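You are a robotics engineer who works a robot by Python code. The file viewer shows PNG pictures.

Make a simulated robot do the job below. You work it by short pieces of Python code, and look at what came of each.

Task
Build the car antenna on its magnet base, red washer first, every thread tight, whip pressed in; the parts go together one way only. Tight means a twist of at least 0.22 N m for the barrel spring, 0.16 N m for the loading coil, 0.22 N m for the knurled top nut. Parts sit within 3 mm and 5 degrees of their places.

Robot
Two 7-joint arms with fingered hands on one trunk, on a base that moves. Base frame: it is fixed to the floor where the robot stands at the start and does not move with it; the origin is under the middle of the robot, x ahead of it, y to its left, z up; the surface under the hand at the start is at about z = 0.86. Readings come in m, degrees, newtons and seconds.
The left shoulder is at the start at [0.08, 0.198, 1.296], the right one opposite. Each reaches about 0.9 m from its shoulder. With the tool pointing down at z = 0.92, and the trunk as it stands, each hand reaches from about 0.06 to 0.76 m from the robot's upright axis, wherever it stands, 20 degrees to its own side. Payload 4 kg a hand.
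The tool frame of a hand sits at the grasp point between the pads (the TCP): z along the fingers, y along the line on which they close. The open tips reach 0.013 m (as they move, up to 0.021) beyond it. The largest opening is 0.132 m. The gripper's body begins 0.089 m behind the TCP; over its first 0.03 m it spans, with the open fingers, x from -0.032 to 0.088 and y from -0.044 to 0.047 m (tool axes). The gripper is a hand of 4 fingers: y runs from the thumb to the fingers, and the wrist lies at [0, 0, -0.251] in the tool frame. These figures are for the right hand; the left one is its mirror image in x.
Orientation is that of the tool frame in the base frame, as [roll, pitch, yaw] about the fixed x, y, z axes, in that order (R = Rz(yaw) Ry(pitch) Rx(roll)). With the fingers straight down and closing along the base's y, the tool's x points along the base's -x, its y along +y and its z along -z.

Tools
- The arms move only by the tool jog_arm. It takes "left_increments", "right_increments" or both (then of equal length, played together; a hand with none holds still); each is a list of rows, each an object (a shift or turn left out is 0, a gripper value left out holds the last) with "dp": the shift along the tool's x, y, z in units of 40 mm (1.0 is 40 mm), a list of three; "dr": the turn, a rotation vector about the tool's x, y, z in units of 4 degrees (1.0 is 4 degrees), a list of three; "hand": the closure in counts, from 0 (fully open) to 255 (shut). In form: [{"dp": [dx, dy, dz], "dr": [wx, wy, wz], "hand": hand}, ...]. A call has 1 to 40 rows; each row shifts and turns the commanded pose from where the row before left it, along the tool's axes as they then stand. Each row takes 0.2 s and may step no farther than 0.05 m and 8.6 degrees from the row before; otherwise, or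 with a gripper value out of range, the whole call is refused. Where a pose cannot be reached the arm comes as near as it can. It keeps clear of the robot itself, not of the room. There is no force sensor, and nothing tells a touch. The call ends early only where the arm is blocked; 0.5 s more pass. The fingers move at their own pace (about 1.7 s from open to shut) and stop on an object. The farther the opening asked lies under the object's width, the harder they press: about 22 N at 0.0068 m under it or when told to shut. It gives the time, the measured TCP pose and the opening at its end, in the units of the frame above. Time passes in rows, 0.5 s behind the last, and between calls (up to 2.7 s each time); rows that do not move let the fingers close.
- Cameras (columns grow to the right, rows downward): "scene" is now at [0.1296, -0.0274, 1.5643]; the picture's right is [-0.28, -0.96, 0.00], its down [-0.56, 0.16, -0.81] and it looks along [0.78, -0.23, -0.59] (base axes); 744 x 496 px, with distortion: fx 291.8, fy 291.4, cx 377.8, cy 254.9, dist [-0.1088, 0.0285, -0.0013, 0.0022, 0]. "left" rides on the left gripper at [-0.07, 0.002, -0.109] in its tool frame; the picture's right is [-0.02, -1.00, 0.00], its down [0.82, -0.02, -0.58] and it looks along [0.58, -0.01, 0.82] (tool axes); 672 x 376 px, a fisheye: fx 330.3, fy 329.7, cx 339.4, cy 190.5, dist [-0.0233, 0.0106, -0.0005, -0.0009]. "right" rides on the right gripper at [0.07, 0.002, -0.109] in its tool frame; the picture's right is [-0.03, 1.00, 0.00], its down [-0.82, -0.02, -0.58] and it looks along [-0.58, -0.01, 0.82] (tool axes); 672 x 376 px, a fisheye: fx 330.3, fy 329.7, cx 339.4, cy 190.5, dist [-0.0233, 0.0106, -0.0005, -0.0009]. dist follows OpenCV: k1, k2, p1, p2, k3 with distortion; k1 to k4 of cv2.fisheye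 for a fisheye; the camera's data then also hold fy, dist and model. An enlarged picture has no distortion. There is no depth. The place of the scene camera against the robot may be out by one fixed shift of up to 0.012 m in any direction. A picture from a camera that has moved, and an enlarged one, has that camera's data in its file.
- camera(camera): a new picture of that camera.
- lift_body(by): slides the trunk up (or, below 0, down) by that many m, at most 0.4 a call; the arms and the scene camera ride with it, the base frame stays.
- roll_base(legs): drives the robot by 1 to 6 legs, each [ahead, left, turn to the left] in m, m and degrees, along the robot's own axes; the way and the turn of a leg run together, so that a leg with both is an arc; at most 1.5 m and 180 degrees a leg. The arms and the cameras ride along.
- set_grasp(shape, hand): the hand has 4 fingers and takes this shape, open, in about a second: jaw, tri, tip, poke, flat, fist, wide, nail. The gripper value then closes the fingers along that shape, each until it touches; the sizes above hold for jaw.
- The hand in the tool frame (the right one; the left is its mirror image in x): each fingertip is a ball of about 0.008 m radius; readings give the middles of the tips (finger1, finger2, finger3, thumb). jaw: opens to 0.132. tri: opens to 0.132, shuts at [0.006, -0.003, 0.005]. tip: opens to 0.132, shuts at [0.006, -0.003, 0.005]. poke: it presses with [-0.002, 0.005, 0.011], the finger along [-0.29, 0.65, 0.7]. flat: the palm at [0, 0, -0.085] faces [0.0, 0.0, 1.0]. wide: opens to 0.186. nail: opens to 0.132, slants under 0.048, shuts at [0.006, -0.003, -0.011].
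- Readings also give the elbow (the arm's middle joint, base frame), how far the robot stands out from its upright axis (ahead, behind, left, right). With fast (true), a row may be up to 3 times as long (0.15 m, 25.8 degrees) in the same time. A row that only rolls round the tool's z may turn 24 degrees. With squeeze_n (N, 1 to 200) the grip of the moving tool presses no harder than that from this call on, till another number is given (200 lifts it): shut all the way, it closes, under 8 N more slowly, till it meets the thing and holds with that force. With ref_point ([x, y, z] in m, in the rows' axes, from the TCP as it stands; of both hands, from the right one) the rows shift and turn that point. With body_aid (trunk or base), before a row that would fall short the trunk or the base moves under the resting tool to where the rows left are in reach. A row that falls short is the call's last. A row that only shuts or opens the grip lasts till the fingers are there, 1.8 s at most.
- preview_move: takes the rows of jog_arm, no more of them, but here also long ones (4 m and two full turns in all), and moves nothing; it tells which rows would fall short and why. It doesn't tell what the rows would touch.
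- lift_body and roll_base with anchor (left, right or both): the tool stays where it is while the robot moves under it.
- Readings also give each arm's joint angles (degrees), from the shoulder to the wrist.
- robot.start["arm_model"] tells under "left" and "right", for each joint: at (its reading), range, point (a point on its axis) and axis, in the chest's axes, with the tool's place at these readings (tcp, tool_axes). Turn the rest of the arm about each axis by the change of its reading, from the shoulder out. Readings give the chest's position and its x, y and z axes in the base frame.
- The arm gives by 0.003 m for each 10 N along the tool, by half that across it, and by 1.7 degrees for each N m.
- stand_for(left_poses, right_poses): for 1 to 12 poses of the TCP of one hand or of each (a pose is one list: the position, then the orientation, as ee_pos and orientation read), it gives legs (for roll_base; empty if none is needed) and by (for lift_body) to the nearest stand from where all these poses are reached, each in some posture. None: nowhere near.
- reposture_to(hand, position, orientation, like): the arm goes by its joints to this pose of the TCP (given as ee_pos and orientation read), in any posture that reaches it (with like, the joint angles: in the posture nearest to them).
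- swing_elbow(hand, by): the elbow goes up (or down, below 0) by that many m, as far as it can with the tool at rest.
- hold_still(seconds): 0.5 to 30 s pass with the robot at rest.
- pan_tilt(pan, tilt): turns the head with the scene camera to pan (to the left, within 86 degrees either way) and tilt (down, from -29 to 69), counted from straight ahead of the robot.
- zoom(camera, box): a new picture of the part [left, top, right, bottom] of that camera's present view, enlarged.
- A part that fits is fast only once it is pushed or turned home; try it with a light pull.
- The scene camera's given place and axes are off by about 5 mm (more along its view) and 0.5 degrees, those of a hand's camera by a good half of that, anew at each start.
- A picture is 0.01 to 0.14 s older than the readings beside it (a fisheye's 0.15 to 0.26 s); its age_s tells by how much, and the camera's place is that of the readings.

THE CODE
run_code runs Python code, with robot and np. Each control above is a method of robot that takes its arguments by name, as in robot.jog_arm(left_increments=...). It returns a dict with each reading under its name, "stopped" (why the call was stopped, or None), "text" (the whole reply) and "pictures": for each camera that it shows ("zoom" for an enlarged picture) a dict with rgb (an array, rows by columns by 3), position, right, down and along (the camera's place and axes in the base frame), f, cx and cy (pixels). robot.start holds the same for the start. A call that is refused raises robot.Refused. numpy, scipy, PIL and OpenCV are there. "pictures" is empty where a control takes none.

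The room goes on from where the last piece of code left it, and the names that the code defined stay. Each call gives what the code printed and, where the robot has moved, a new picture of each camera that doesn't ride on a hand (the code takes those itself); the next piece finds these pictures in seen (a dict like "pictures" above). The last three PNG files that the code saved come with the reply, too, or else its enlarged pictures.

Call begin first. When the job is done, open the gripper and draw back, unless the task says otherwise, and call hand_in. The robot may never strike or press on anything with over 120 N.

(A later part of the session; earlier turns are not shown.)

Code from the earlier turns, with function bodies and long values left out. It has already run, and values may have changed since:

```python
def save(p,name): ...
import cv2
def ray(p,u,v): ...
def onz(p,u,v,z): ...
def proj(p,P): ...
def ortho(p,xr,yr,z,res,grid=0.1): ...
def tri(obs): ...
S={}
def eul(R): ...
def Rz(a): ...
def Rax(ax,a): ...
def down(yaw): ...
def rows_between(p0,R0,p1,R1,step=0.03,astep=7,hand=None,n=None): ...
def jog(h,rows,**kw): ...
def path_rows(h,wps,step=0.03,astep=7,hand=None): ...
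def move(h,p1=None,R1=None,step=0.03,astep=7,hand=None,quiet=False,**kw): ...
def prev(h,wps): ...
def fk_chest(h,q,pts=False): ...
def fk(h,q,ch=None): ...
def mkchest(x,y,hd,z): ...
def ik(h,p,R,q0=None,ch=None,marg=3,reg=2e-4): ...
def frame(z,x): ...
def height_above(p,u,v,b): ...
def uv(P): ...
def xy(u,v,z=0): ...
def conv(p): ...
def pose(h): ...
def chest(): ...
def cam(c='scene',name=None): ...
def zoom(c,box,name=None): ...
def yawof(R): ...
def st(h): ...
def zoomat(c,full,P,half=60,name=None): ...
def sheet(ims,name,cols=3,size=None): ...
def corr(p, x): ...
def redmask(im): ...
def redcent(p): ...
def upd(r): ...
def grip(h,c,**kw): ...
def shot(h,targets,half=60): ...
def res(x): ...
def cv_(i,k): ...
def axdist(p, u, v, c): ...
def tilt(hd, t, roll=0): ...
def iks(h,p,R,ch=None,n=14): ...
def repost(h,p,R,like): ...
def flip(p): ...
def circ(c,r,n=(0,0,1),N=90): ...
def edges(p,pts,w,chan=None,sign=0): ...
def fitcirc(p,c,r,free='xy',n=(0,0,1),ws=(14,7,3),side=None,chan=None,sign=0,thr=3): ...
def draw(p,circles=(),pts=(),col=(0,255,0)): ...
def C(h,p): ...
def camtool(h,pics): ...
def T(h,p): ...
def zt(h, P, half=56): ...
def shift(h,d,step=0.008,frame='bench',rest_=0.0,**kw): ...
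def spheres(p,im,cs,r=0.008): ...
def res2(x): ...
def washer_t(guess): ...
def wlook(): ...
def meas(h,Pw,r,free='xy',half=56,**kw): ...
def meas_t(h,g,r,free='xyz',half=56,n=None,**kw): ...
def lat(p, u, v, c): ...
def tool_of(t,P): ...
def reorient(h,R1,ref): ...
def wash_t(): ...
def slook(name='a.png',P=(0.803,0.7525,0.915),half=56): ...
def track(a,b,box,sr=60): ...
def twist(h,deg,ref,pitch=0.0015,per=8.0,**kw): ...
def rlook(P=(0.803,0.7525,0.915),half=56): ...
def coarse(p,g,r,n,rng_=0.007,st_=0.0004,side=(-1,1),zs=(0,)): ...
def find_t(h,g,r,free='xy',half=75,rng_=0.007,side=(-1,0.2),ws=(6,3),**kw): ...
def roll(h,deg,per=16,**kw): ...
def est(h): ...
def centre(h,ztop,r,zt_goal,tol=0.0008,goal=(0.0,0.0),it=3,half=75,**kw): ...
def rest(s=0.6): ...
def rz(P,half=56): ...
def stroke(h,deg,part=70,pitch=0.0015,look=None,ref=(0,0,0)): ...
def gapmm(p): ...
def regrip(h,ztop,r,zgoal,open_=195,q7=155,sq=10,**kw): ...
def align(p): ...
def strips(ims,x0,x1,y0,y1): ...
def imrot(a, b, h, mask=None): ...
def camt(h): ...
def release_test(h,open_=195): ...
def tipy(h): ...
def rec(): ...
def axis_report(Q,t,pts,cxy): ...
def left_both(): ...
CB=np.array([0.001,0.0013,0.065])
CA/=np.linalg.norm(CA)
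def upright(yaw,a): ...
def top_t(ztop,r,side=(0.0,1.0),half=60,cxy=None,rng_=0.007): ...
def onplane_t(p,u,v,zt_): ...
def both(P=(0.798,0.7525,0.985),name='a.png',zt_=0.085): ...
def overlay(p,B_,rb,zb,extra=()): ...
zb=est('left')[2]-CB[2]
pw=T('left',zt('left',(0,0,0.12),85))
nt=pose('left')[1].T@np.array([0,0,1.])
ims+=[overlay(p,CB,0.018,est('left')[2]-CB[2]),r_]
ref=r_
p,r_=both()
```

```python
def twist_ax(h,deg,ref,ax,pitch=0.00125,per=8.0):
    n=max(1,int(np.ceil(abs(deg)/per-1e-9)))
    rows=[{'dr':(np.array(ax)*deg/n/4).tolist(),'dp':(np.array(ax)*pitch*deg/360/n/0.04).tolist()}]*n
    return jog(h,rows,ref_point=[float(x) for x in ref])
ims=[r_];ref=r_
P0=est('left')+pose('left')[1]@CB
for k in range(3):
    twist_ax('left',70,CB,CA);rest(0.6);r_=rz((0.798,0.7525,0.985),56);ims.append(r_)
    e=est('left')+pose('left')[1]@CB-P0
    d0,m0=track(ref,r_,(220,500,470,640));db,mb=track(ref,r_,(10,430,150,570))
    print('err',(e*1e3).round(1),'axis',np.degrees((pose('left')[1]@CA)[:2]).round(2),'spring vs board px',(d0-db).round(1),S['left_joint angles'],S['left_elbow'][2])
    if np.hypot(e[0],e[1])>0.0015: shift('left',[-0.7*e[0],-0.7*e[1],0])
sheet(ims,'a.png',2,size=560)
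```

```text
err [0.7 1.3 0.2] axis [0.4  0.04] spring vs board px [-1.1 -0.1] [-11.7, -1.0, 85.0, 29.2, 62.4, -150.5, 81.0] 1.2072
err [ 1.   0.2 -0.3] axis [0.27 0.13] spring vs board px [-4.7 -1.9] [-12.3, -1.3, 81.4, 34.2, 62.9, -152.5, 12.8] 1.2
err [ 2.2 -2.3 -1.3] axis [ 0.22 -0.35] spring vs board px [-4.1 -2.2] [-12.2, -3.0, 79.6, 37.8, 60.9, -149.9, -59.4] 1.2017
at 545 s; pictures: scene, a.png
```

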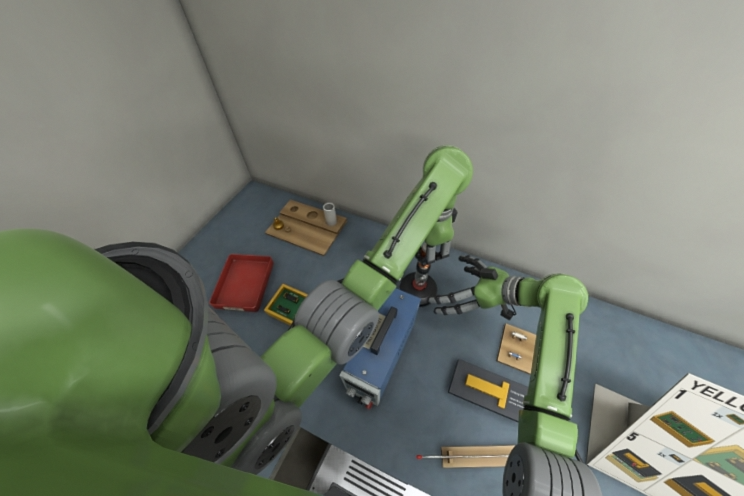

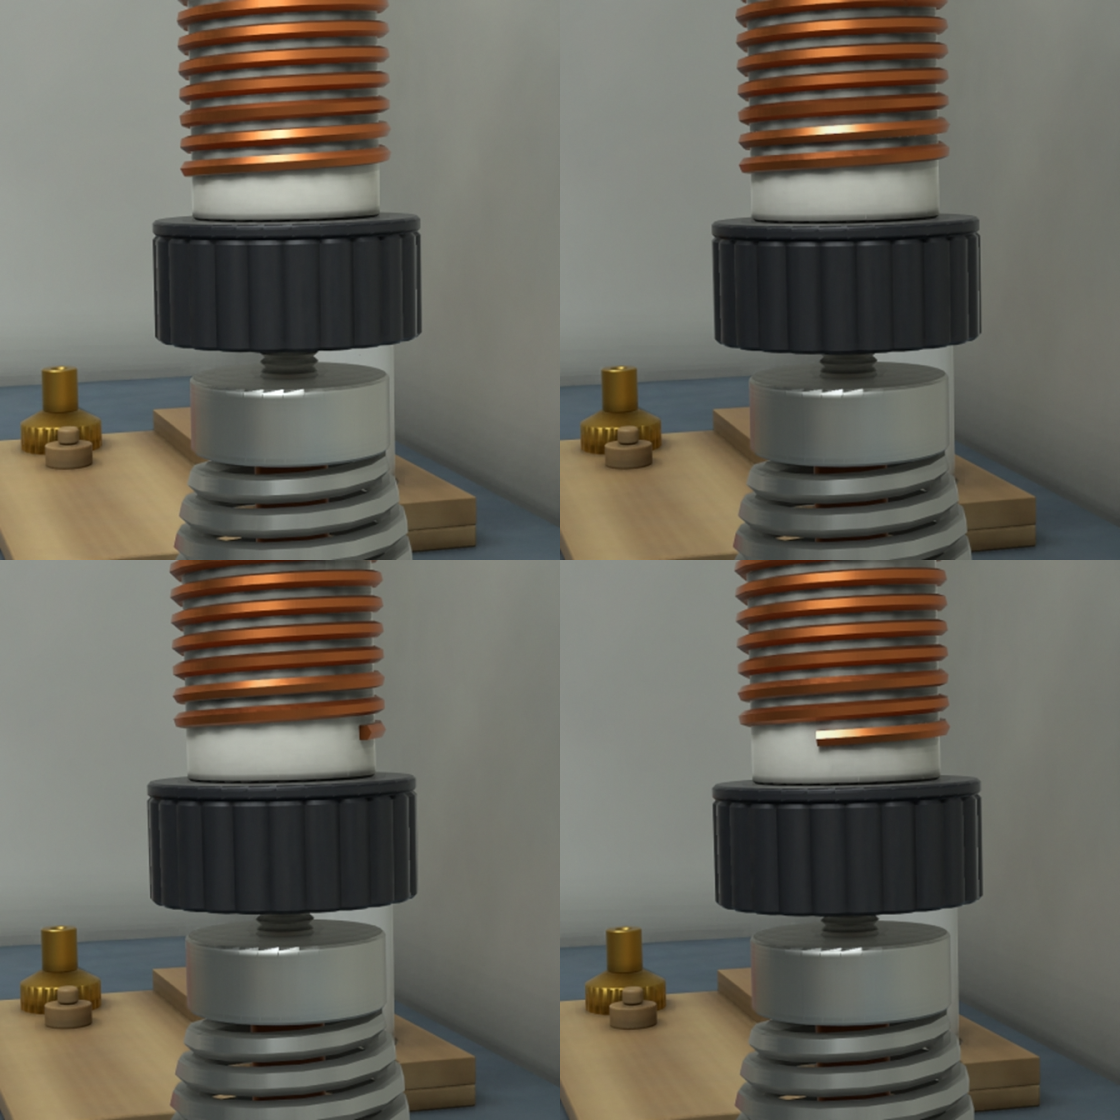

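```python
J=(0.798,0.7525,0.985)
ZC=est('left')[2]+0.0279;print(ZC)
allims=[]
for k in range(2):
    c,im=regrip('left',ZC,0.0125,-0.0275,open_=198,q7=158,sq=10,goal=(0.001,-0.0003),half=85)
    if c is None: allims.append(im);break
    ims=stroke('left',280,part=70,pitch=0.0012,ref=(0.001,-0.0003,0));allims.append(rz(J));ZC-=0.00093
sheet(allims,'a.png',2)
```

```text
1.0694018535802952
  centre [-3.9 -3.2 -2.4] 12.5 (47, 49)
  centre [1.  0.3 0.3] 12.55 (46, 48)
  centre [ 0.1 -0.9 -0.7] 12.49 (46, 48)
left [0.7982 0.7505 1.0413] z [ 0.009  0.004 -1.   ] yaw -6.5 w 0.0017 q [-11.9, -2.8, 92.9, 19.9, 54.5, -141.2, 151.0] elb [0.502 0.818 1.225] chest [0.267 0.655 1.354] t 555.4
  70 err [-2.4 -2.3  1.9] tilt [ 0.17 -0.27] yaw -76.4 q7 88.7 elbow z 1.205 w 0.0
  140 err [-1.1  0.4  0.5] tilt [ 0.25 -0.2 ] yaw -146.7 q7 20.4 elbow z 1.196 w 0.0
  210 err [-0.2  1.8  1.3] tilt [-0.16  0.12] yaw 143.8 q7 -52.1 elbow z 1.205 w 0.0
  280 err [1.2 0.6 1.1] tilt [ 0.07 -0.12] yaw 73.6 q7 -122.3 elbow z 1.206 w 0.0
  centre [-4.7  0.9  1.3] 12.66 (49, 51)
  centre [ 1.6 -0.2  1.2] 12.8 (45, 48)
  centre [-0.9  0.  -0.9] 12.66 (46, 48)
left [0.8006 0.7505 1.039 ] z [ 0.002 -0.002 -1.   ] yaw -6.4 w 0.006 q [-11.6, -2.9, 90.4, 20.5, 52.5, -137.9, 148.5] elb [0.504 0.816 1.231] chest [0.266 0.654 1.37 ] t 578.0
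  70 err [ 1.1  1.  -0.4] tilt [0.29 0.07] yaw -76.3 q7 86.9 elbow z 1.207 w 0.0035
  140 err [ 0.5 -2.   1. ] tilt [ 0.19 -0.11] yaw -146.5 q7 17.3 elbow z 1.207 w 0.0025
  210 err [-1.7 -1.4  1.7] tilt [ 0.36 -0.02] yaw 143.2 q7 -53.2 elbow z 1.2 w 0.0025
  280 err [-1.1  4.   2.5] tilt [ 0.26 -0.18] yaw 73.3 q7 -123.5 elbow z 1.204 w 0.0037
at 590 s; pictures: scene, a.png
```

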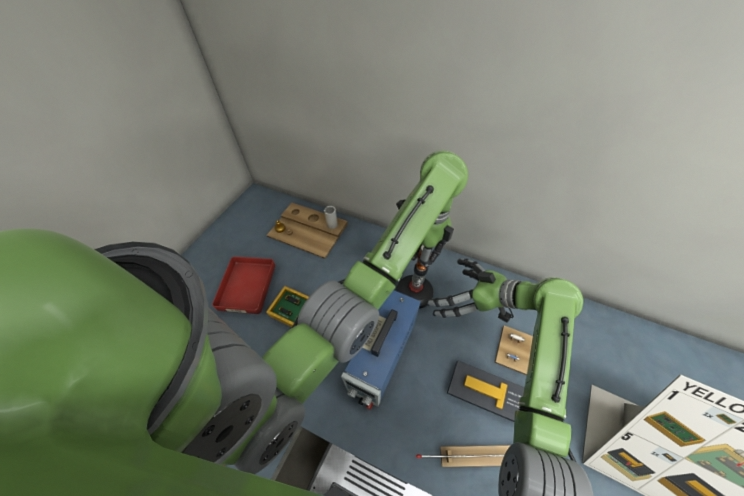

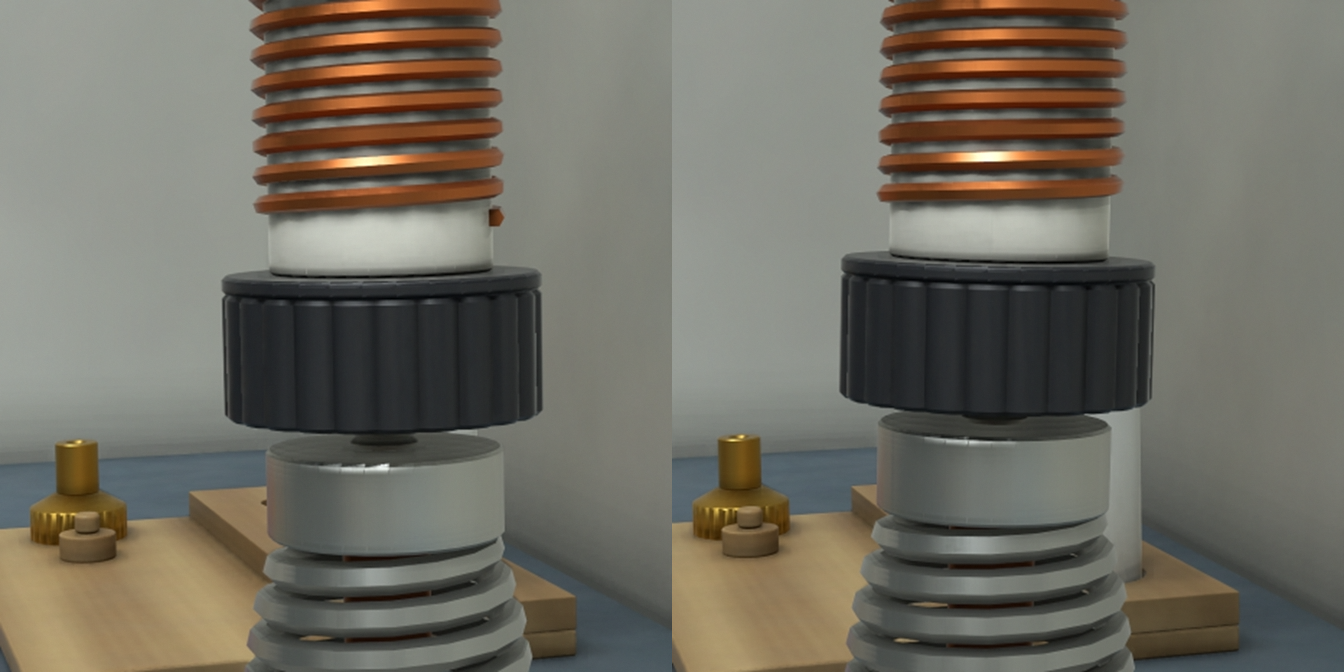

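```python
i0=rz((0.798,0.7525,0.93),130)
shift('left',[-0.001,-0.002,-0.0025],step=0.001,rest_=0.7)
i1=rz((0.798,0.7525,0.93),130)
grip('left',198);rest(0.8);st('left')
i2=rz((0.798,0.7525,0.93),130)
sheet([i0,i1,i2,rz(J)],'a.png',2,size=600)
```

```text
left [0.8011 0.7532 1.0378] z [ 0.004 -0.005 -1.   ] yaw 73.6 w 0.0289 q [-11.2, -1.4, 73.7, 41.1, 60.9, -148.6, -123.7] elb [0.509 0.815 1.202] chest [0.266 0.655 1.386] t 593.7
at 594 s; pictures: scene, a.png
```

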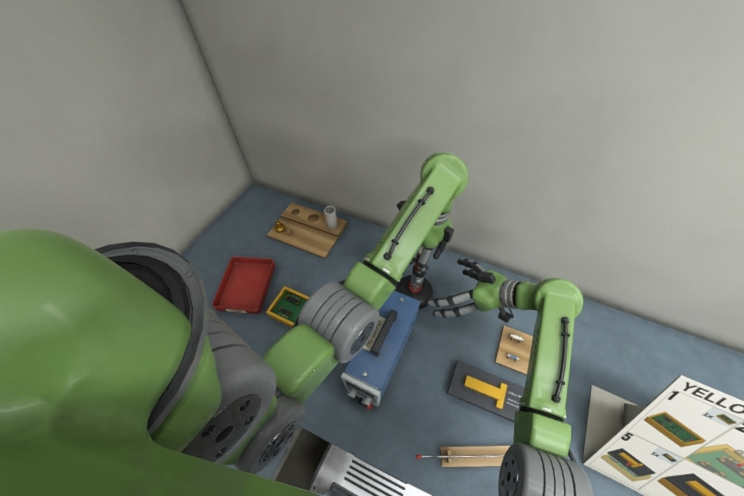

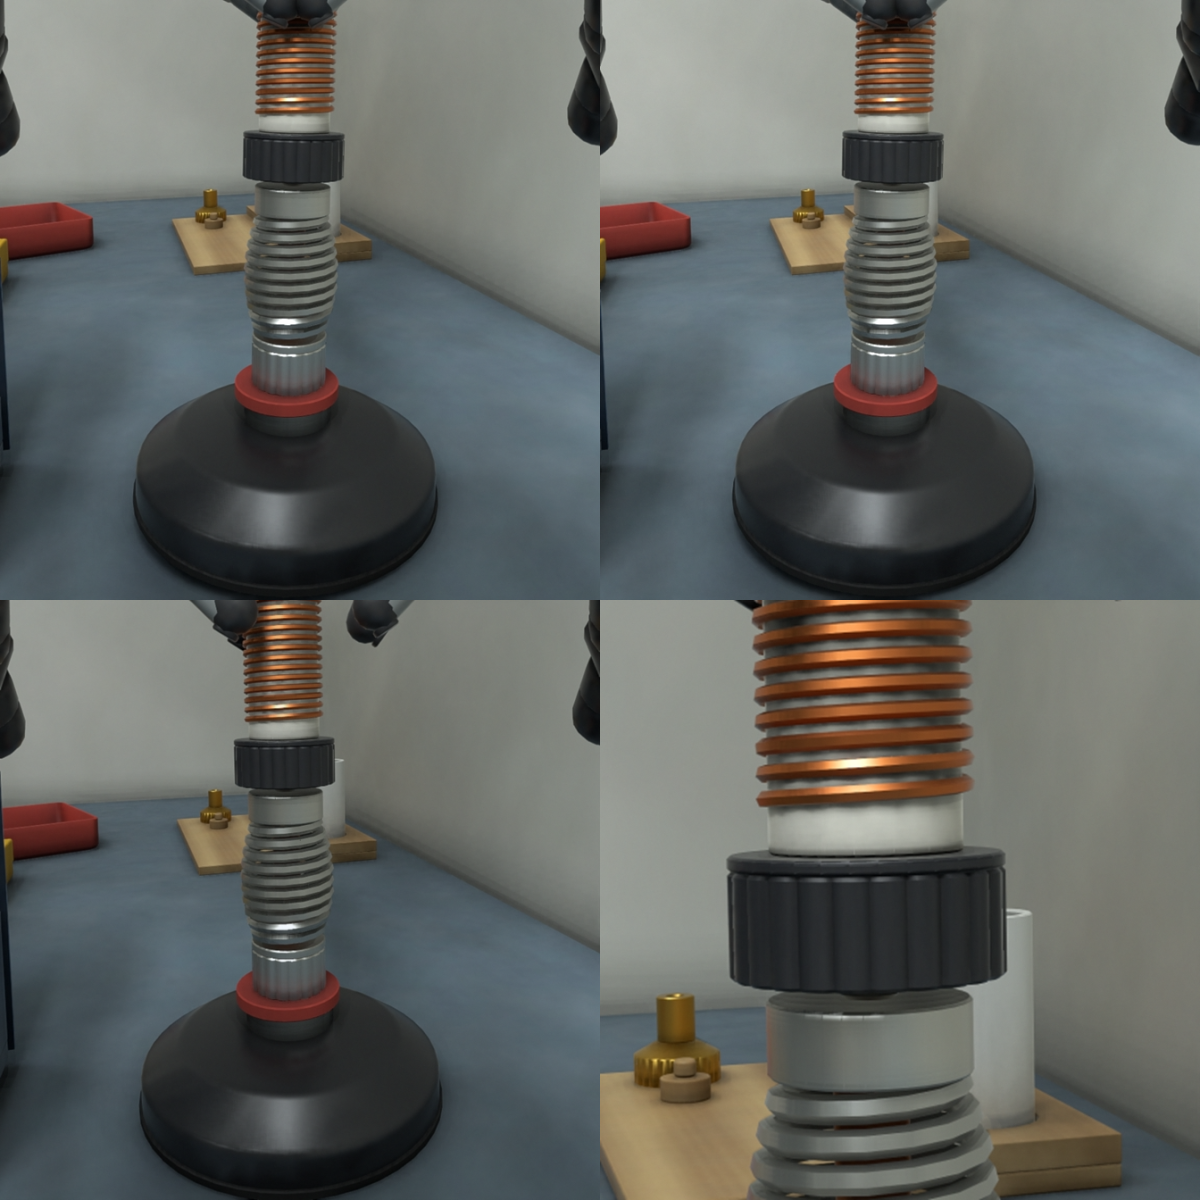

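```python
grip('left',185);rest(0.5)
ZC=0.9698+0.0027+0.0938
c,im=centre('left',ZC,0.0126,-0.0275,goal=(0.001,-0.0003),half=95,rng_=0.012);st('left')
if c is not None:
    Pc=est('left')+pose('left')[1]@(c-[0.001,-0.0003,0]);print(Pc);BASE=np.array([Pc[0],Pc[1],0.86])
    roll('left',-(158-S['left_joint angles'][6]),16);rest(0.6)
    c,im2=centre('left',ZC,0.0126,-0.0275,goal=(0.001,-0.0003),half=95,rng_=0.009)
    Pc2=est('left')+pose('left')[1]@(c-[0.001,-0.0003,0]);print(Pc2);BASE[:2]=(Pc[:2]+Pc2[:2])/2
    RH=tilt(78,54);dh=Rz(78)@np.array([1,0,0])
    PH=BASE-0.016*dh+np.array([0,0,0.011])-RH@np.array([0.018,0,0.005]);print(PH)
    wps=[(PH-0.05*dh+[0,0,0.045],RH),(PH+[0,0,0.02],RH),(PH+[0,0,0.002],RH)]
    r=prev('right',wps)
    if 'every row' in r['text']:
        jog('right',path_rows('right',wps,0.01,5));rest(0.7);st('right')
    sheet([im2,cam('right')['rgb'][::-1,::-1]],'a.png',2)
```

```text
centre [-0.9  9.2 -1.4] 12.87 (44, 47)
  centre [-0.8 -0.2 -0.5] 12.73 (42, 48)
  centre [-0.8 -0.2 -0.5] 12.73 (42, 48)
left [0.7933 0.7558 1.0382] z [ 0.004 -0.005 -1.   ] yaw 73.5 w 0.0356 q [-11.1, -4.2, 76.1, 41.9, 61.7, -149.6, -123.0] elb [0.5   0.817 1.2  ] chest [0.266 0.655 1.386] t 597.3
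[0.79340798 0.75618553 1.06629753]
  centre [0.5 1.4 1.8] 12.98 (45, 48)
  centre [ 0.1  1.  -0.2] 12.94 (45, 46)
  centre [ 0.  -0.1 -1.7] 12.87 (46, 47)
[0.79187455 0.7576638  1.06629968]
[0.79067339 0.74766655 0.88850123]
every row is in reach
right fingertips at the last pose, as now bent (base frame): [[1.03, 0.159, 0.873], [1.046, 0.173, 0.902], [1.142, 0.061, 0.902], [1.126, 0.047, 0.872]]
right [0.7904 0.7496 0.8894] z [ 0.166  0.79  -0.591] yaw 78.2 w 0.1315 q [-13.9, -7.1, 48.2, 42.9, 75.2, -78.4, -147.6] elb [0.453 0.483 1.108] chest [0.266 0.655 1.376] t 608.7
at 609 s; pictures: scene, a.png
```

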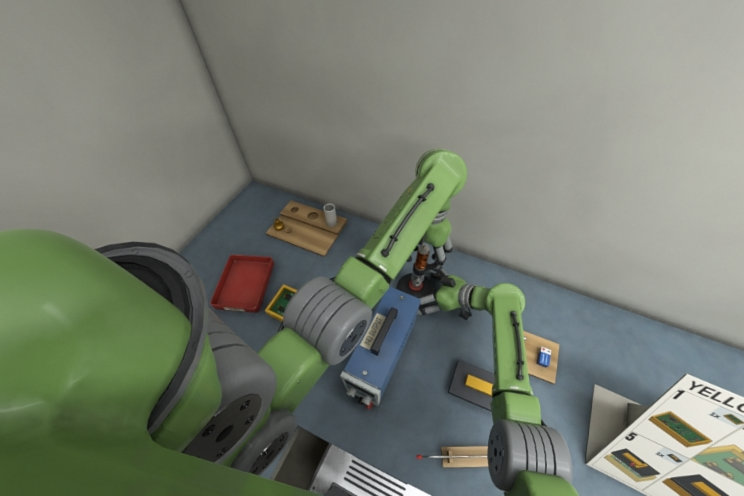

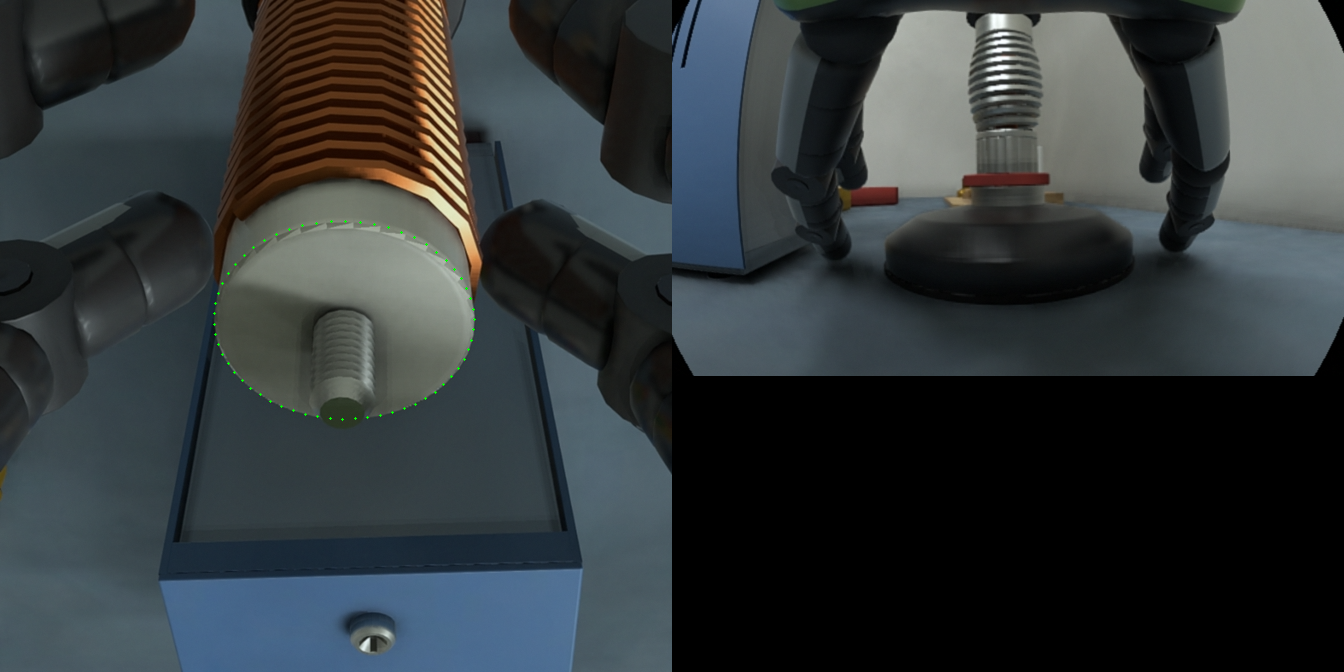

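```python
shift('right',[0.0005,0,-0.001],rest_=0.5)
for cc in (45,60,76):
    grip('right',cc);rest(0.5)
print(S['right_width'],tipy('right'));st('right')
ZC=1.068;GO=(0.001,-0.0003)
c,im=centre('left',ZC,0.0126,-0.0275,goal=GO,half=85)
grip('left',255,squeeze_n=10);rest(0.5)
def sview():
    ps_=cam('scene');return zoomat('scene',ps_,(BASE[0],BASE[1],1.0),28)
ims=stroke('left',280,part=70,pitch=0.0012,ref=GO+(0,))
f=cam('right');sheet([flip(zoomat('right',f,(BASE[0],BASE[1],0.96),56)),sview()['rgb'][:,:672]],'a.png',2)
```

```text
0.0943 [ 58.1  54.  -51.4 -59. ]
right [0.7914 0.7477 0.8886] z [ 0.168  0.788 -0.592] yaw 78.0 w 0.0943 q [-13.9, -6.7, 48.0, 42.6, 75.3, -78.4, -147.8] elb [0.456 0.482 1.106] chest [0.266 0.655 1.376] t 614.6
  centre [-1.3 -0.3 -3.5] 12.62 (46, 46)
  centre [0.6 0.4 0.2] 12.66 (46, 47)
  70 err [-0.3 -0.1 -0.8] tilt [0.1  0.03] yaw -75.3 q7 86.8 elbow z 1.208 w 0.0
  140 err [-0.1 -0.1  0.2] tilt [-0.06  0.08] yaw -145.6 q7 16.8 elbow z 1.206 w 0.0
  210 err [-2.  -0.1  0.7] tilt [0.28 0.05] yaw 144.2 q7 -52.8 elbow z 1.204 w 0.0
  280 err [-1.2  0.8  0.5] tilt [-0.1   0.03] yaw 74.2 q7 -124.1 elbow z 1.21 w 0.0
at 630 s; pictures: scene, a.png
```

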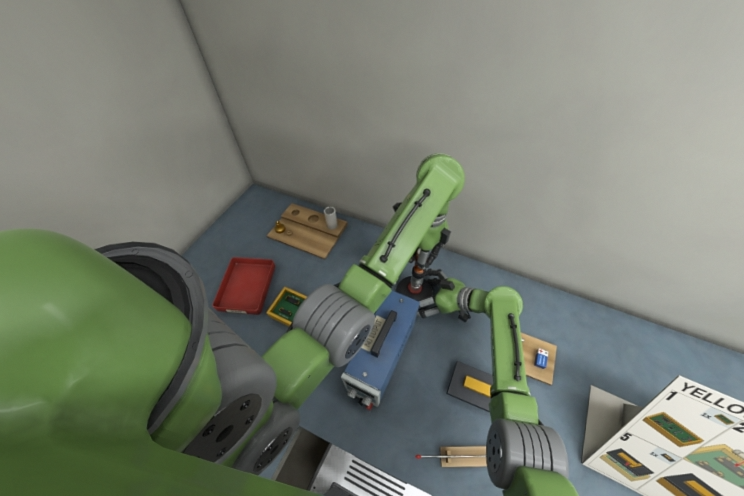

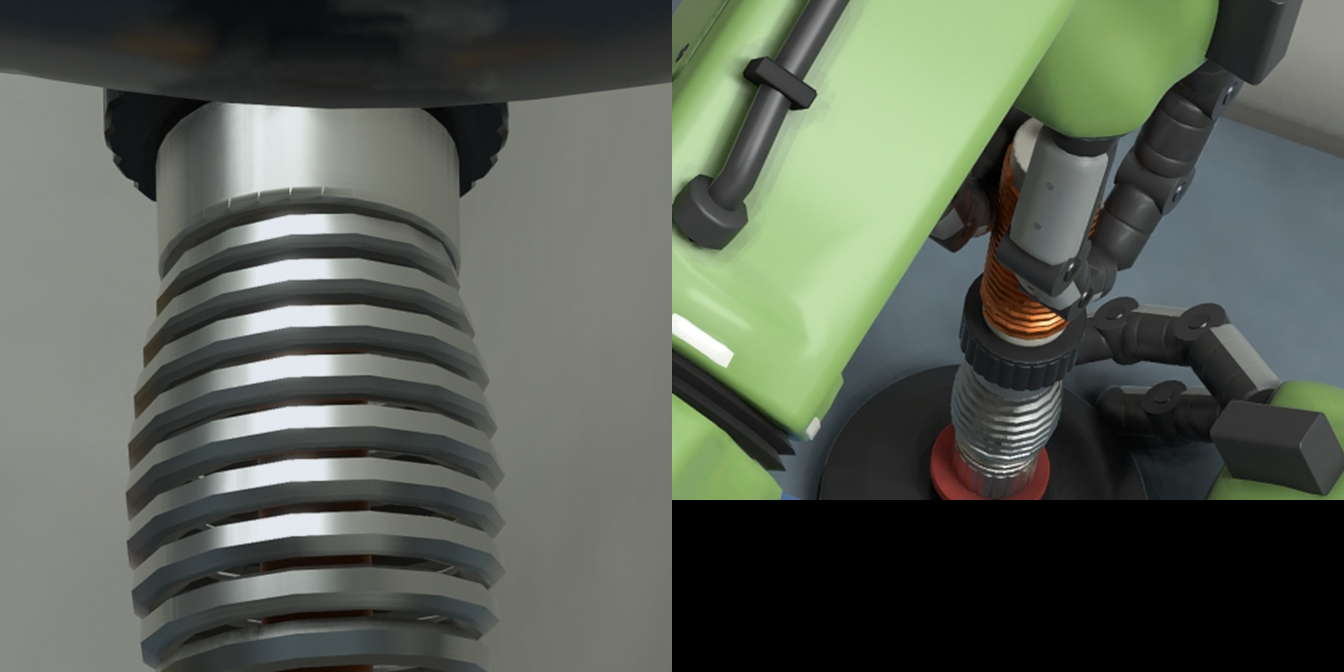

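```python
def lz_():
    print('     tips',tipy('left'));return zt('left',(0,0,-0.018),62)
allims=[]
for k in range(2):
    ZC-=0.00093
    c,im=regrip('left',ZC,0.0126,-0.0275,open_=195,q7=158,sq=10,goal=GO,half=85)
    if c is None: allims.append(im);break
    allims.append(lz_())
    allims+=stroke('left',280,part=70,pitch=0.0012,ref=GO+(0,),look=lz_)
sheet(allims,'a.png',5,size=268)
f=cam('right');sheet([flip(zoomat('right',f,(BASE[0],BASE[1],0.96),56))],'b.png',2)
```

```text
centre [ 2.1 -1.3  1. ] 12.58 (45, 47)
  centre [-0.9 -0.4  0.2] 12.56 (47, 48)
left [0.791  0.7588 1.0404] z [-0.002  0.    -1.   ] yaw -3.6 w 0.0074 q [-10.9, -7.5, 92.7, 22.1, 51.5, -136.5, 149.6] elb [0.49  0.822 1.236] chest [0.266 0.657 1.38 ] t 639.2
     tips [  8.5   5.9  -5.9 -12.3]
  70 err [ 0.9 -2.3 -0.9] tilt [ 0.15 -0.16] yaw -73.3 q7 89.3 elbow z 1.205 w 0.0055
     tips [  7.5   5.9  -6.4 -10. ]
  140 err [-1.3 -0.6  0.5] tilt [ 0.4 -0.2] yaw -143.5 q7 19.0 elbow z 1.205 w 0.006
     tips [ 7.5  5.9 -4.9 -8.9]
  210 err [-1.4 -1.1 -0. ] tilt [ 0.08 -0.42] yaw 146.4 q7 -51.4 elbow z 1.204 w 0.0052
     tips [ 7.2  5.9 -4.9 -8.9]
  280 err [-0.5  0.6  0.7] tilt [ 0.34 -0.29] yaw 76.1 q7 -122.0 elbow z 1.206 w 0.0036
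     tips [ 7.2  5.2 -5.7 -8.1]
  centre [-0.7 -1.4  2.4] 12.64 (48, 50)
  centre [ 0.   0.6 -1. ] 12.56 (46, 47)
left [0.7912 0.7605 1.0372] z [-0.002  0.    -1.   ] yaw -4.1 w 0.0018 q [-10.8, -7.6, 90.9, 23.6, 51.0, -136.0, 148.6] elb [0.494 0.823 1.235] chest [0.266 0.656 1.384] t 661.9
     tips [ 6.4  6.1 -6.9 -6.4]
  70 err [ 1.3 -1.6  1.2] tilt [ 0.03 -0.1 ] yaw -74.6 q7 87.8 elbow z 1.207 w 0.0
     tips [ 6.4  5.3 -6.9 -6.1]
  140 err [-0.8 -1.3  2.2] tilt [ 0.51 -0.37] yaw -144.3 q7 17.4 elbow z 1.204 w 0.0
     tips [ 6.4  5.3 -6.9 -6.1]
  210 err [-2.  -1.4  2. ] tilt [ 0.06 -0.28] yaw 146.4 q7 -50.8 elbow z 1.202 w 0.0
     tips [  9.    0.  -10.   -1.7]
  280 err [-1.1  2.1  1.1] tilt [ 0.17 -0.14] yaw 76.2 q7 -121.3 elbow z 1.2 w 0.0
     tips [  9.   -4.4 -13.3  -1.2]
at 674 s; pictures: scene, a.png, b.png
```

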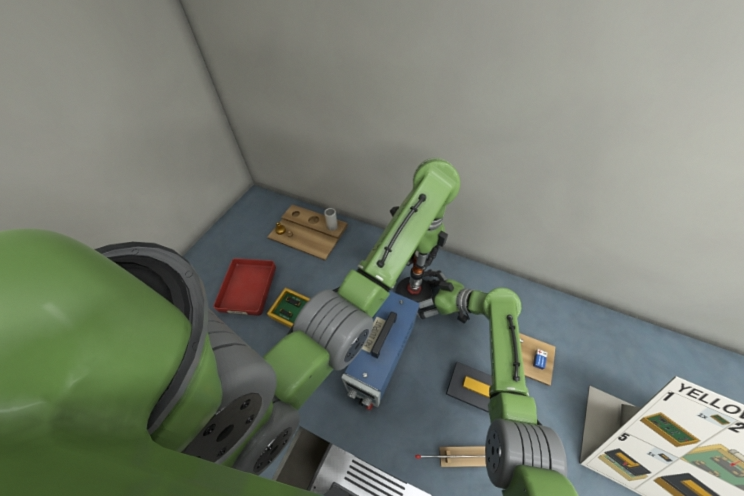

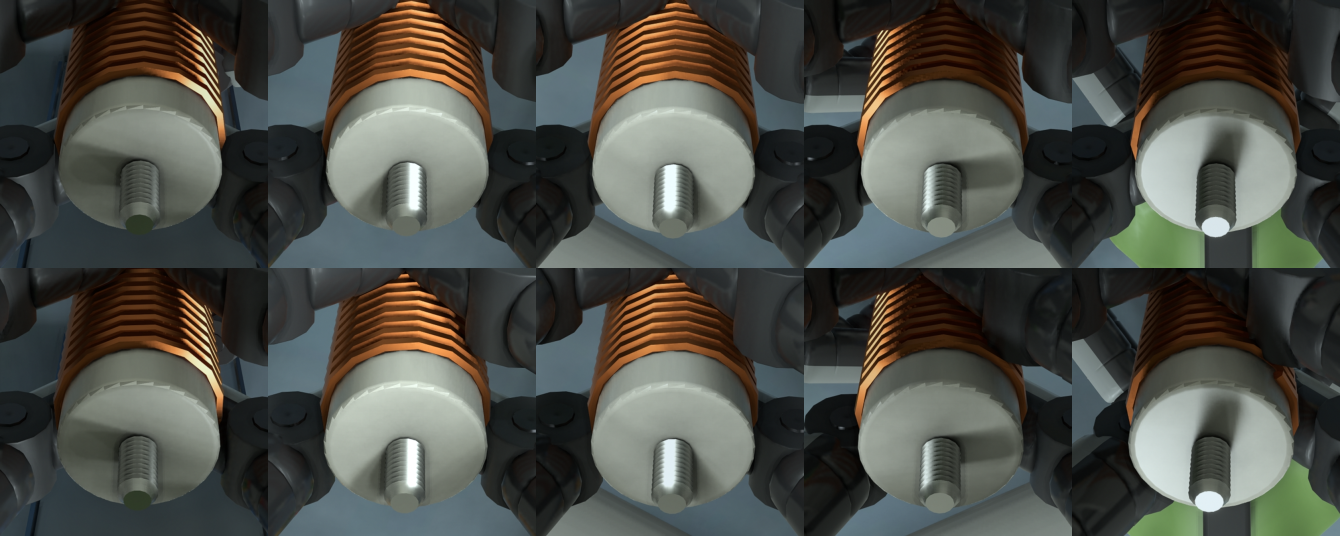

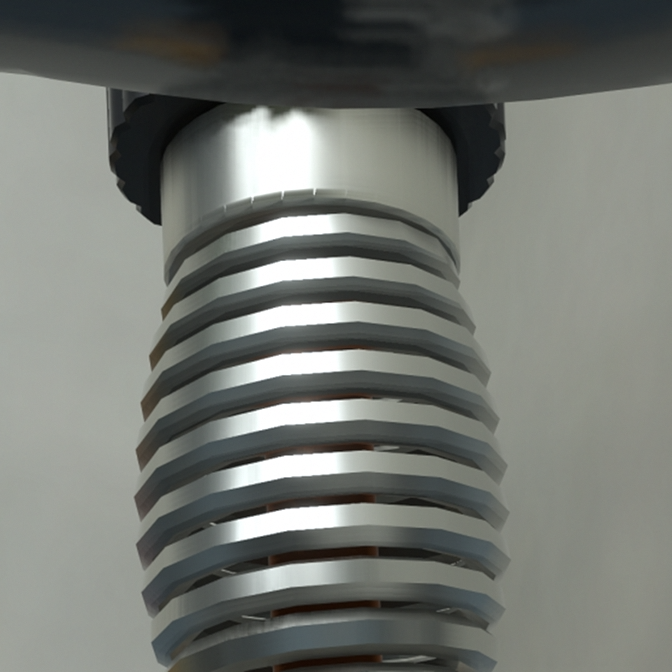

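```python
print(tipy('left'),tipy('right'),S['right_orientation'])
a,b=release_test('left',190);print(tipy('right'),S['right_orientation']);st('left')
f=cam('right');sheet([b,f['rgb'][::-1,::-1]],'a.png',2)
```

```text
[  9.   -4.4 -13.3  -1.2] [ 55.2  54.8 -53.9 -56. ] [179.7, 53.9, -140.2]
reading turn [-0.   0.1  0.3] dq [ 0.1 -0.2  0.3  0.   0.3 -0.2 -0.1] image (array([-0.102, -0.164,  0.153]), array([-0.4 ,  0.64, -0.72]), 39, np.float64(0.12))
[ 55.5  54.8 -53.9 -55.2] [179.6, 53.9, -140.2]
left [0.7904 0.7628 1.038 ] z [ 0.003 -0.004 -1.   ] yaw 75.9 w 0.0338 q [-10.3, -5.2, 73.7, 45.2, 61.7, -149.6, -121.4] elb [0.5   0.822 1.2  ] chest [0.266 0.655 1.396] t 677.0
at 677 s; pictures: scene, a.png
```

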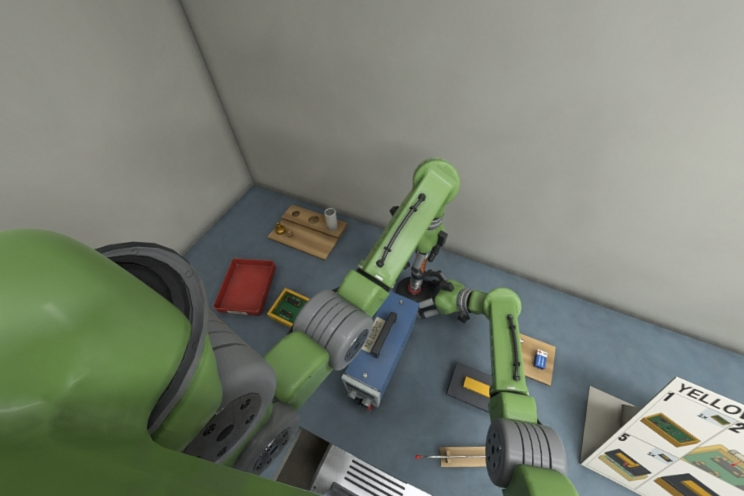

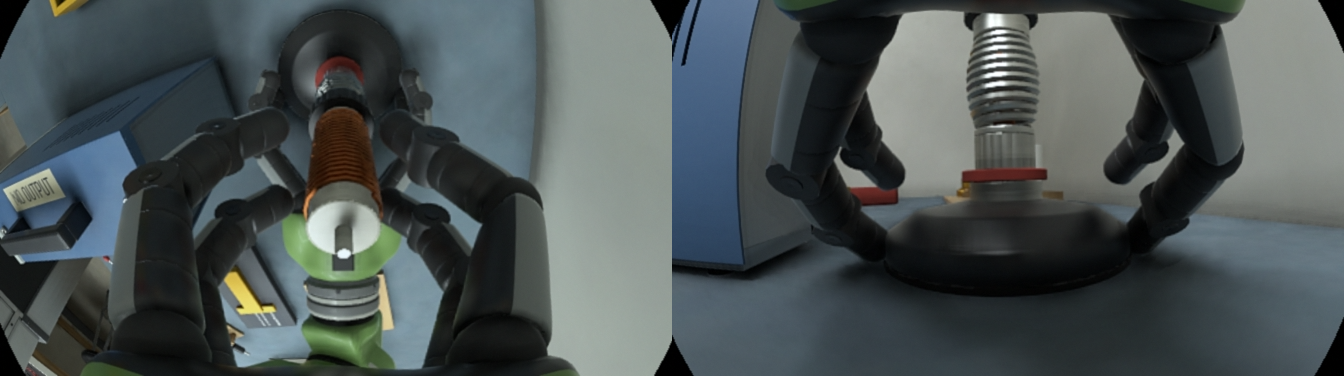

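```python
grip('right',15);rest(0.7)
ZC=1.0655
c,im=centre('left',ZC,0.0126,-0.0275,goal=GO,half=85)
Pc=est('left')+pose('left')[1]@(c-[0.001,-0.0003,0]);print(Pc);BASE[:2]=Pc[:2]
def base_in_right():
    f=cam('right');z=zoomat('right',f,(BASE[0],BASE[1],0.885),140);p=T('right',z)
    tp,tR=pose('right');g=tR.T@(np.array([BASE[0],BASE[1],0.8605])-tp);nt=tR.T@np.array([0,0,1.])
    return flip(p),g,nt
PH=BASE-0.003*dh+np.array([0,0,0.011])-RH@np.array([0.018,0,0.005]);print(PH,pose('right')[0])
move('right',PH+[0,0,0.001],RH,step=0.006);rest(0.7)
i0=cam('right')['rgb'][::-1,::-1]
for cc in (35,52,72):
    grip('right',cc);rest(0.5)
print(S['right_width'],tipy('right'));st('right')
sheet([i0,cam('right')['rgb'][::-1,::-1],cam('left')],'a.png',2)
```

```text
centre [ 3.2 -4.   0.2] 12.39 (40, 47)
  centre [-1.   0.9 -0.7] 12.46 (41, 48)
  centre [ 0.4 -0.1 -0.4] 12.43 (39, 48)
[0.79213522 0.75917863 1.06550151]
[0.7928702  0.76263643 0.88850123] [0.79078033 0.74795569 0.8885    ]
right [0.7933 0.7642 0.8912] z [ 0.165  0.79  -0.591] yaw 78.1 w 0.1251 q [-15.8, -1.6, 38.9, 45.1, 74.4, -75.3, -149.0] elb [0.462 0.49  1.116] chest [0.265 0.655 1.396] t 682.7
0.0921 [ 59.5  49.7 -50.2 -59.6]
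right [0.7944 0.7632 0.8909] z [ 0.167  0.79  -0.591] yaw 78.1 w 0.0921 q [-15.8, -1.7, 38.9, 45.1, 74.4, -75.3, -149.0] elb [0.461 0.489 1.117] chest [0.266 0.655 1.396] t 687.8
at 688 s; pictures: scene, a.png
```

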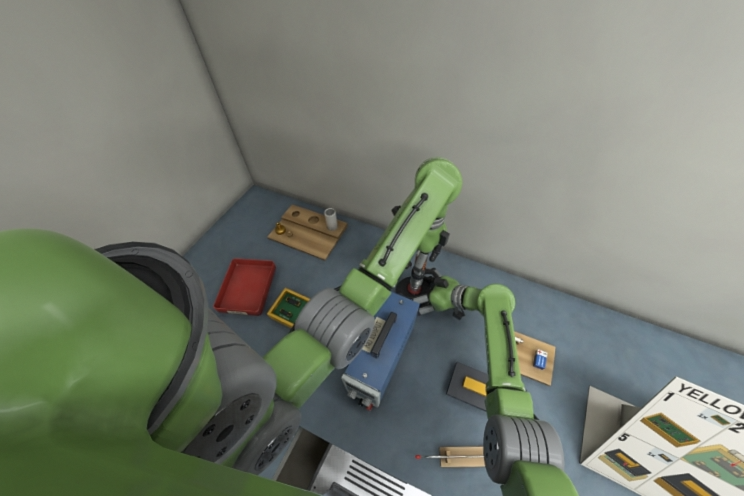

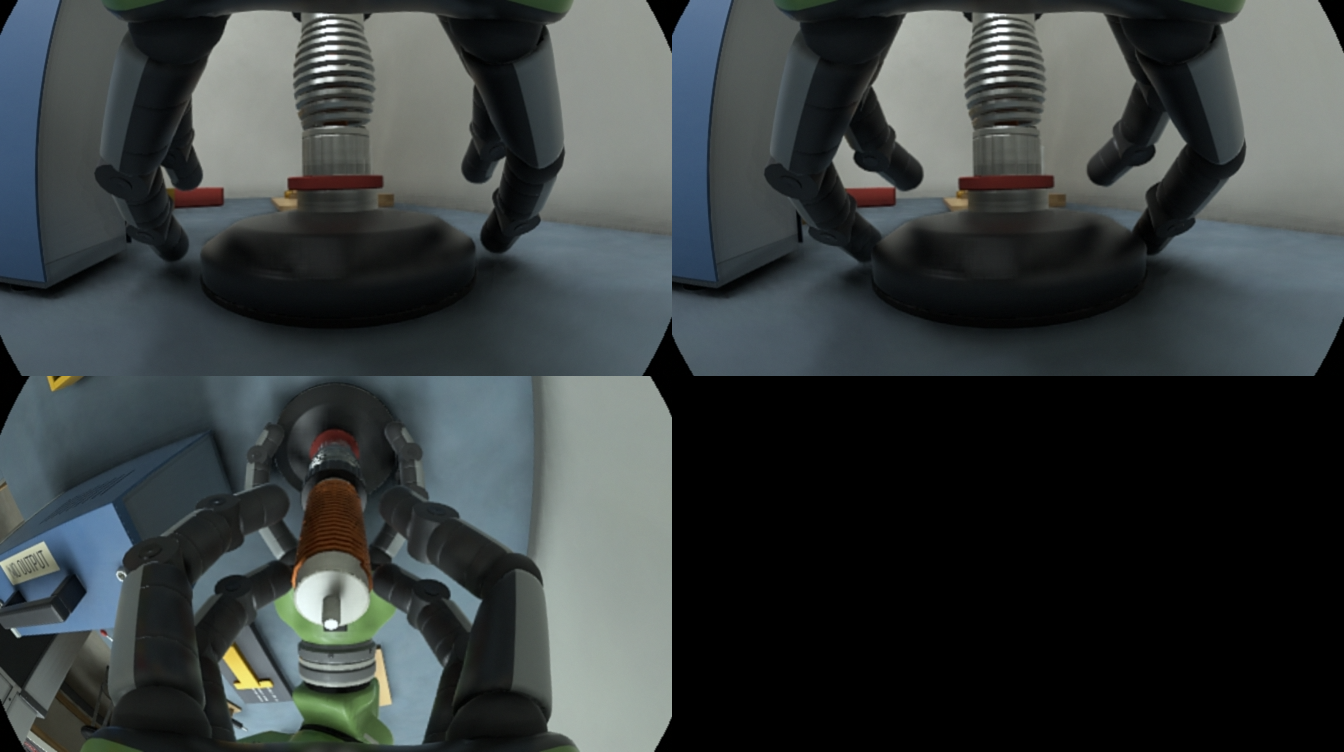

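```python
c,im=regrip('left',ZC,0.0126,-0.0275,open_=192,q7=105,sq=200,goal=GO,half=85)
def foot():
    ps_=cam('scene');return zoomat('scene',ps_,(BASE[0],BASE[1],0.975),14)
def lagsteps(n,a=12,look=None):
    y0=yawof(pose('left')[1]);q0=S['left_joint angles'][6];out=[]
    for k in range(n):
        roll('left',a,4);l1=(yawof(pose('left')[1])-y0+a*(k+1)+180)%360-180
        rest(0.5);l2=(yawof(pose('left')[1])-y0+a*(k+1)+180)%360-180
        print(a*(k+1),'lag now %.2f later %.2f'%(l1,l2),tipy('left'),S['left_joint angles'],tipy('right'),S['right_orientation'][2])
        if look: out.append(look())
    return out
def two():
    f=cam('right');return np.concatenate([cv2.resize(foot()['rgb'][:,120:620],(336,336)),cv2.resize(flip(zoomat('right',f,(BASE[0],BASE[1],0.912),60))['rgb'],(336,336))],0)
ims=[two()];print(tipy('left'))
ims+=lagsteps(4,12,two)
a,b=release_test('left',190)
sheet(ims,'a.png',5,size=530)
```

```text
centre [0.3 0.7 0.9] 12.51 (39, 47)
left [0.7912 0.7599 1.0372] z [ 0.001 -0.001 -1.   ] yaw -57.7 w 0.0003 q [-10.7, -7.8, 89.1, 26.1, 51.5, -136.6, 95.2] elb [0.493 0.821 1.236] chest [0.268 0.655 1.39 ] t 696.0
[ 8.   5.3 -5.7 -2.9]
12 lag now 0.20 later 0.20 [ 8.   4.1 -6.5 -2.1] [-10.7, -6.9, 86.4, 29.7, 54.0, -140.1, 86.1] [ 59.6  50.1 -50.8 -59.9] -139.6
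24 lag now 0.30 later 0.30 [ 8.4  2.4 -7.3 -1.9] [-10.7, -6.7, 84.8, 31.8, 54.9, -141.3, 75.1] [ 59.6  51.5 -52.8 -59.9] -139.6
36 lag now 0.60 later 0.60 [ 8.4  2.4 -7.3 -0.7] [-10.7, -6.0, 83.5, 33.1, 56.2, -143.1, 64.8] [ 59.6  52.7 -52.9 -59.7] -139.7
48 lag now 0.60 later 0.60 [ 9.9  0.3 -7.9  0.5] [-10.8, -5.5, 80.9, 36.6, 58.2, -145.7, 54.8] [ 58.1  46.3 -45.8 -59.7] -139.7
reading turn [-0.2 -0.   0.7] dq [ 0.1 -0.1 -0.2  0.2  0.1  0.  -0.8] image (array([ 0.043, -0.36 ,  0.772]), array([ 0.58, -0.36,  0.09]), 74, np.float64(0.259))
at 706 s; pictures: scene, a.png
```

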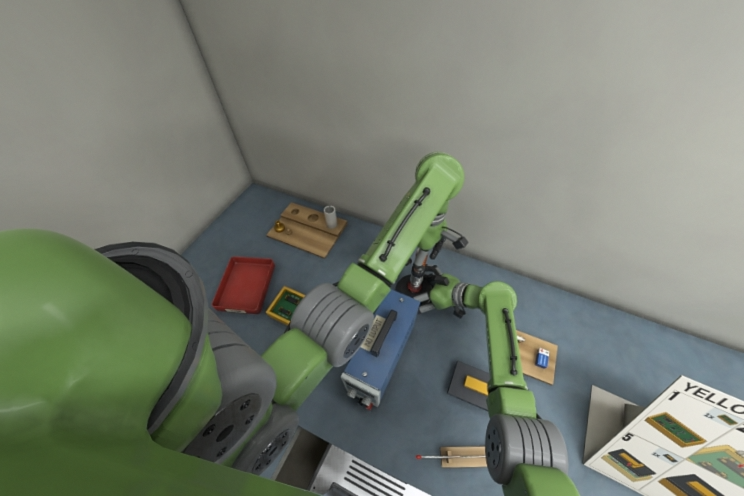

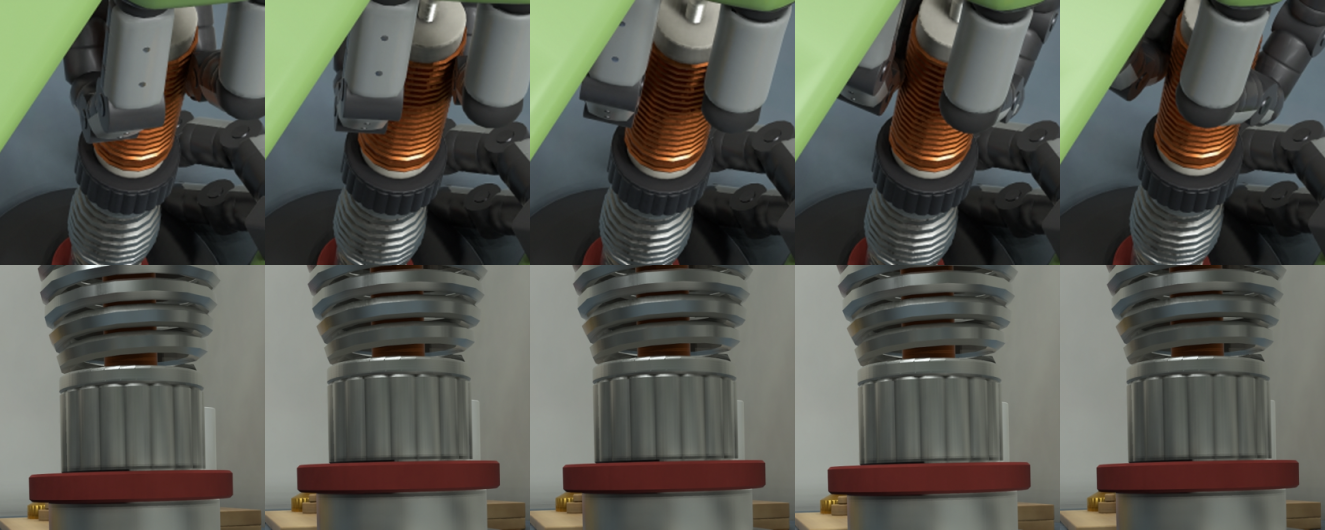

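```python
r=prev('left',[(est('left')+[0,0,0.075],None)])
shift('left',[0,0,0.072],step=0.012);st('left')
grip('right',0);rest(0.6)
shift('right',[0,0,0.012],step=0.006)
dh2=Rz(76)@np.array([1,0,0])
wps=[(BASE-0.06*dh2+[0,0,0.06],tilt(76,54)),(BASE-0.095*dh2+[0,0,0.112],tilt(76,50))]
prev('right',wps);jog('right',path_rows('right',wps,0.015,5));rest(0.7);st('right')
i1=rz((BASE[0],BASE[1],0.97),56);i2=rz((BASE[0],BASE[1],0.97),170)
tp=est('left');tR=pose('left')[1]
c,rr,q,im,p=find_t('left',tR.T@(np.array([BASE[0],BASE[1],ZC])-tp),0.0126,'xyr',half=75);Pc=tp+tR@c;print(c,rr,q,Pc.round(4))
sheet([i1,i2],'a.png',2)
```

```text
every row is in reach
left fingertips at the last pose, as now bent (base frame): [[1.092, 0.084, 1.107], [1.121, 0.106, 1.107], [1.091, 0.146, 1.107], [1.062, 0.125, 1.107]]
left [0.794  0.7603 1.1105] z [ 0.004  0.002 -1.   ] yaw -105.8 w 0.0343 q [-10.7, -0.9, 95.7, 21.2, 66.6, -155.6, 62.3] elb [0.503 0.819 1.265] chest [0.268 0.655 1.381] t 707.8
every row is in reach
right fingertips at the last pose, as now bent (base frame): [[0.963, 0.109, 0.956], [0.982, 0.124, 0.983], [1.073, 0.007, 0.984], [1.055, -0.007, 0.956]]
right [0.7681 0.6657 0.9728] z [ 0.185  0.743 -0.643] yaw 76.2 w 0.1319 q [-4.2, -22.8, 64.1, 57.8, 78.1, -99.5, -131.5] elb [0.413 0.458 1.122] chest [0.266 0.654 1.381] t 713.9
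[0.00158528 0.00019681 0.0463438 ] 0.012563616578561362 (51, 51) [0.7931 0.7615 1.0655]
at 714 s; pictures: scene, a.png
```

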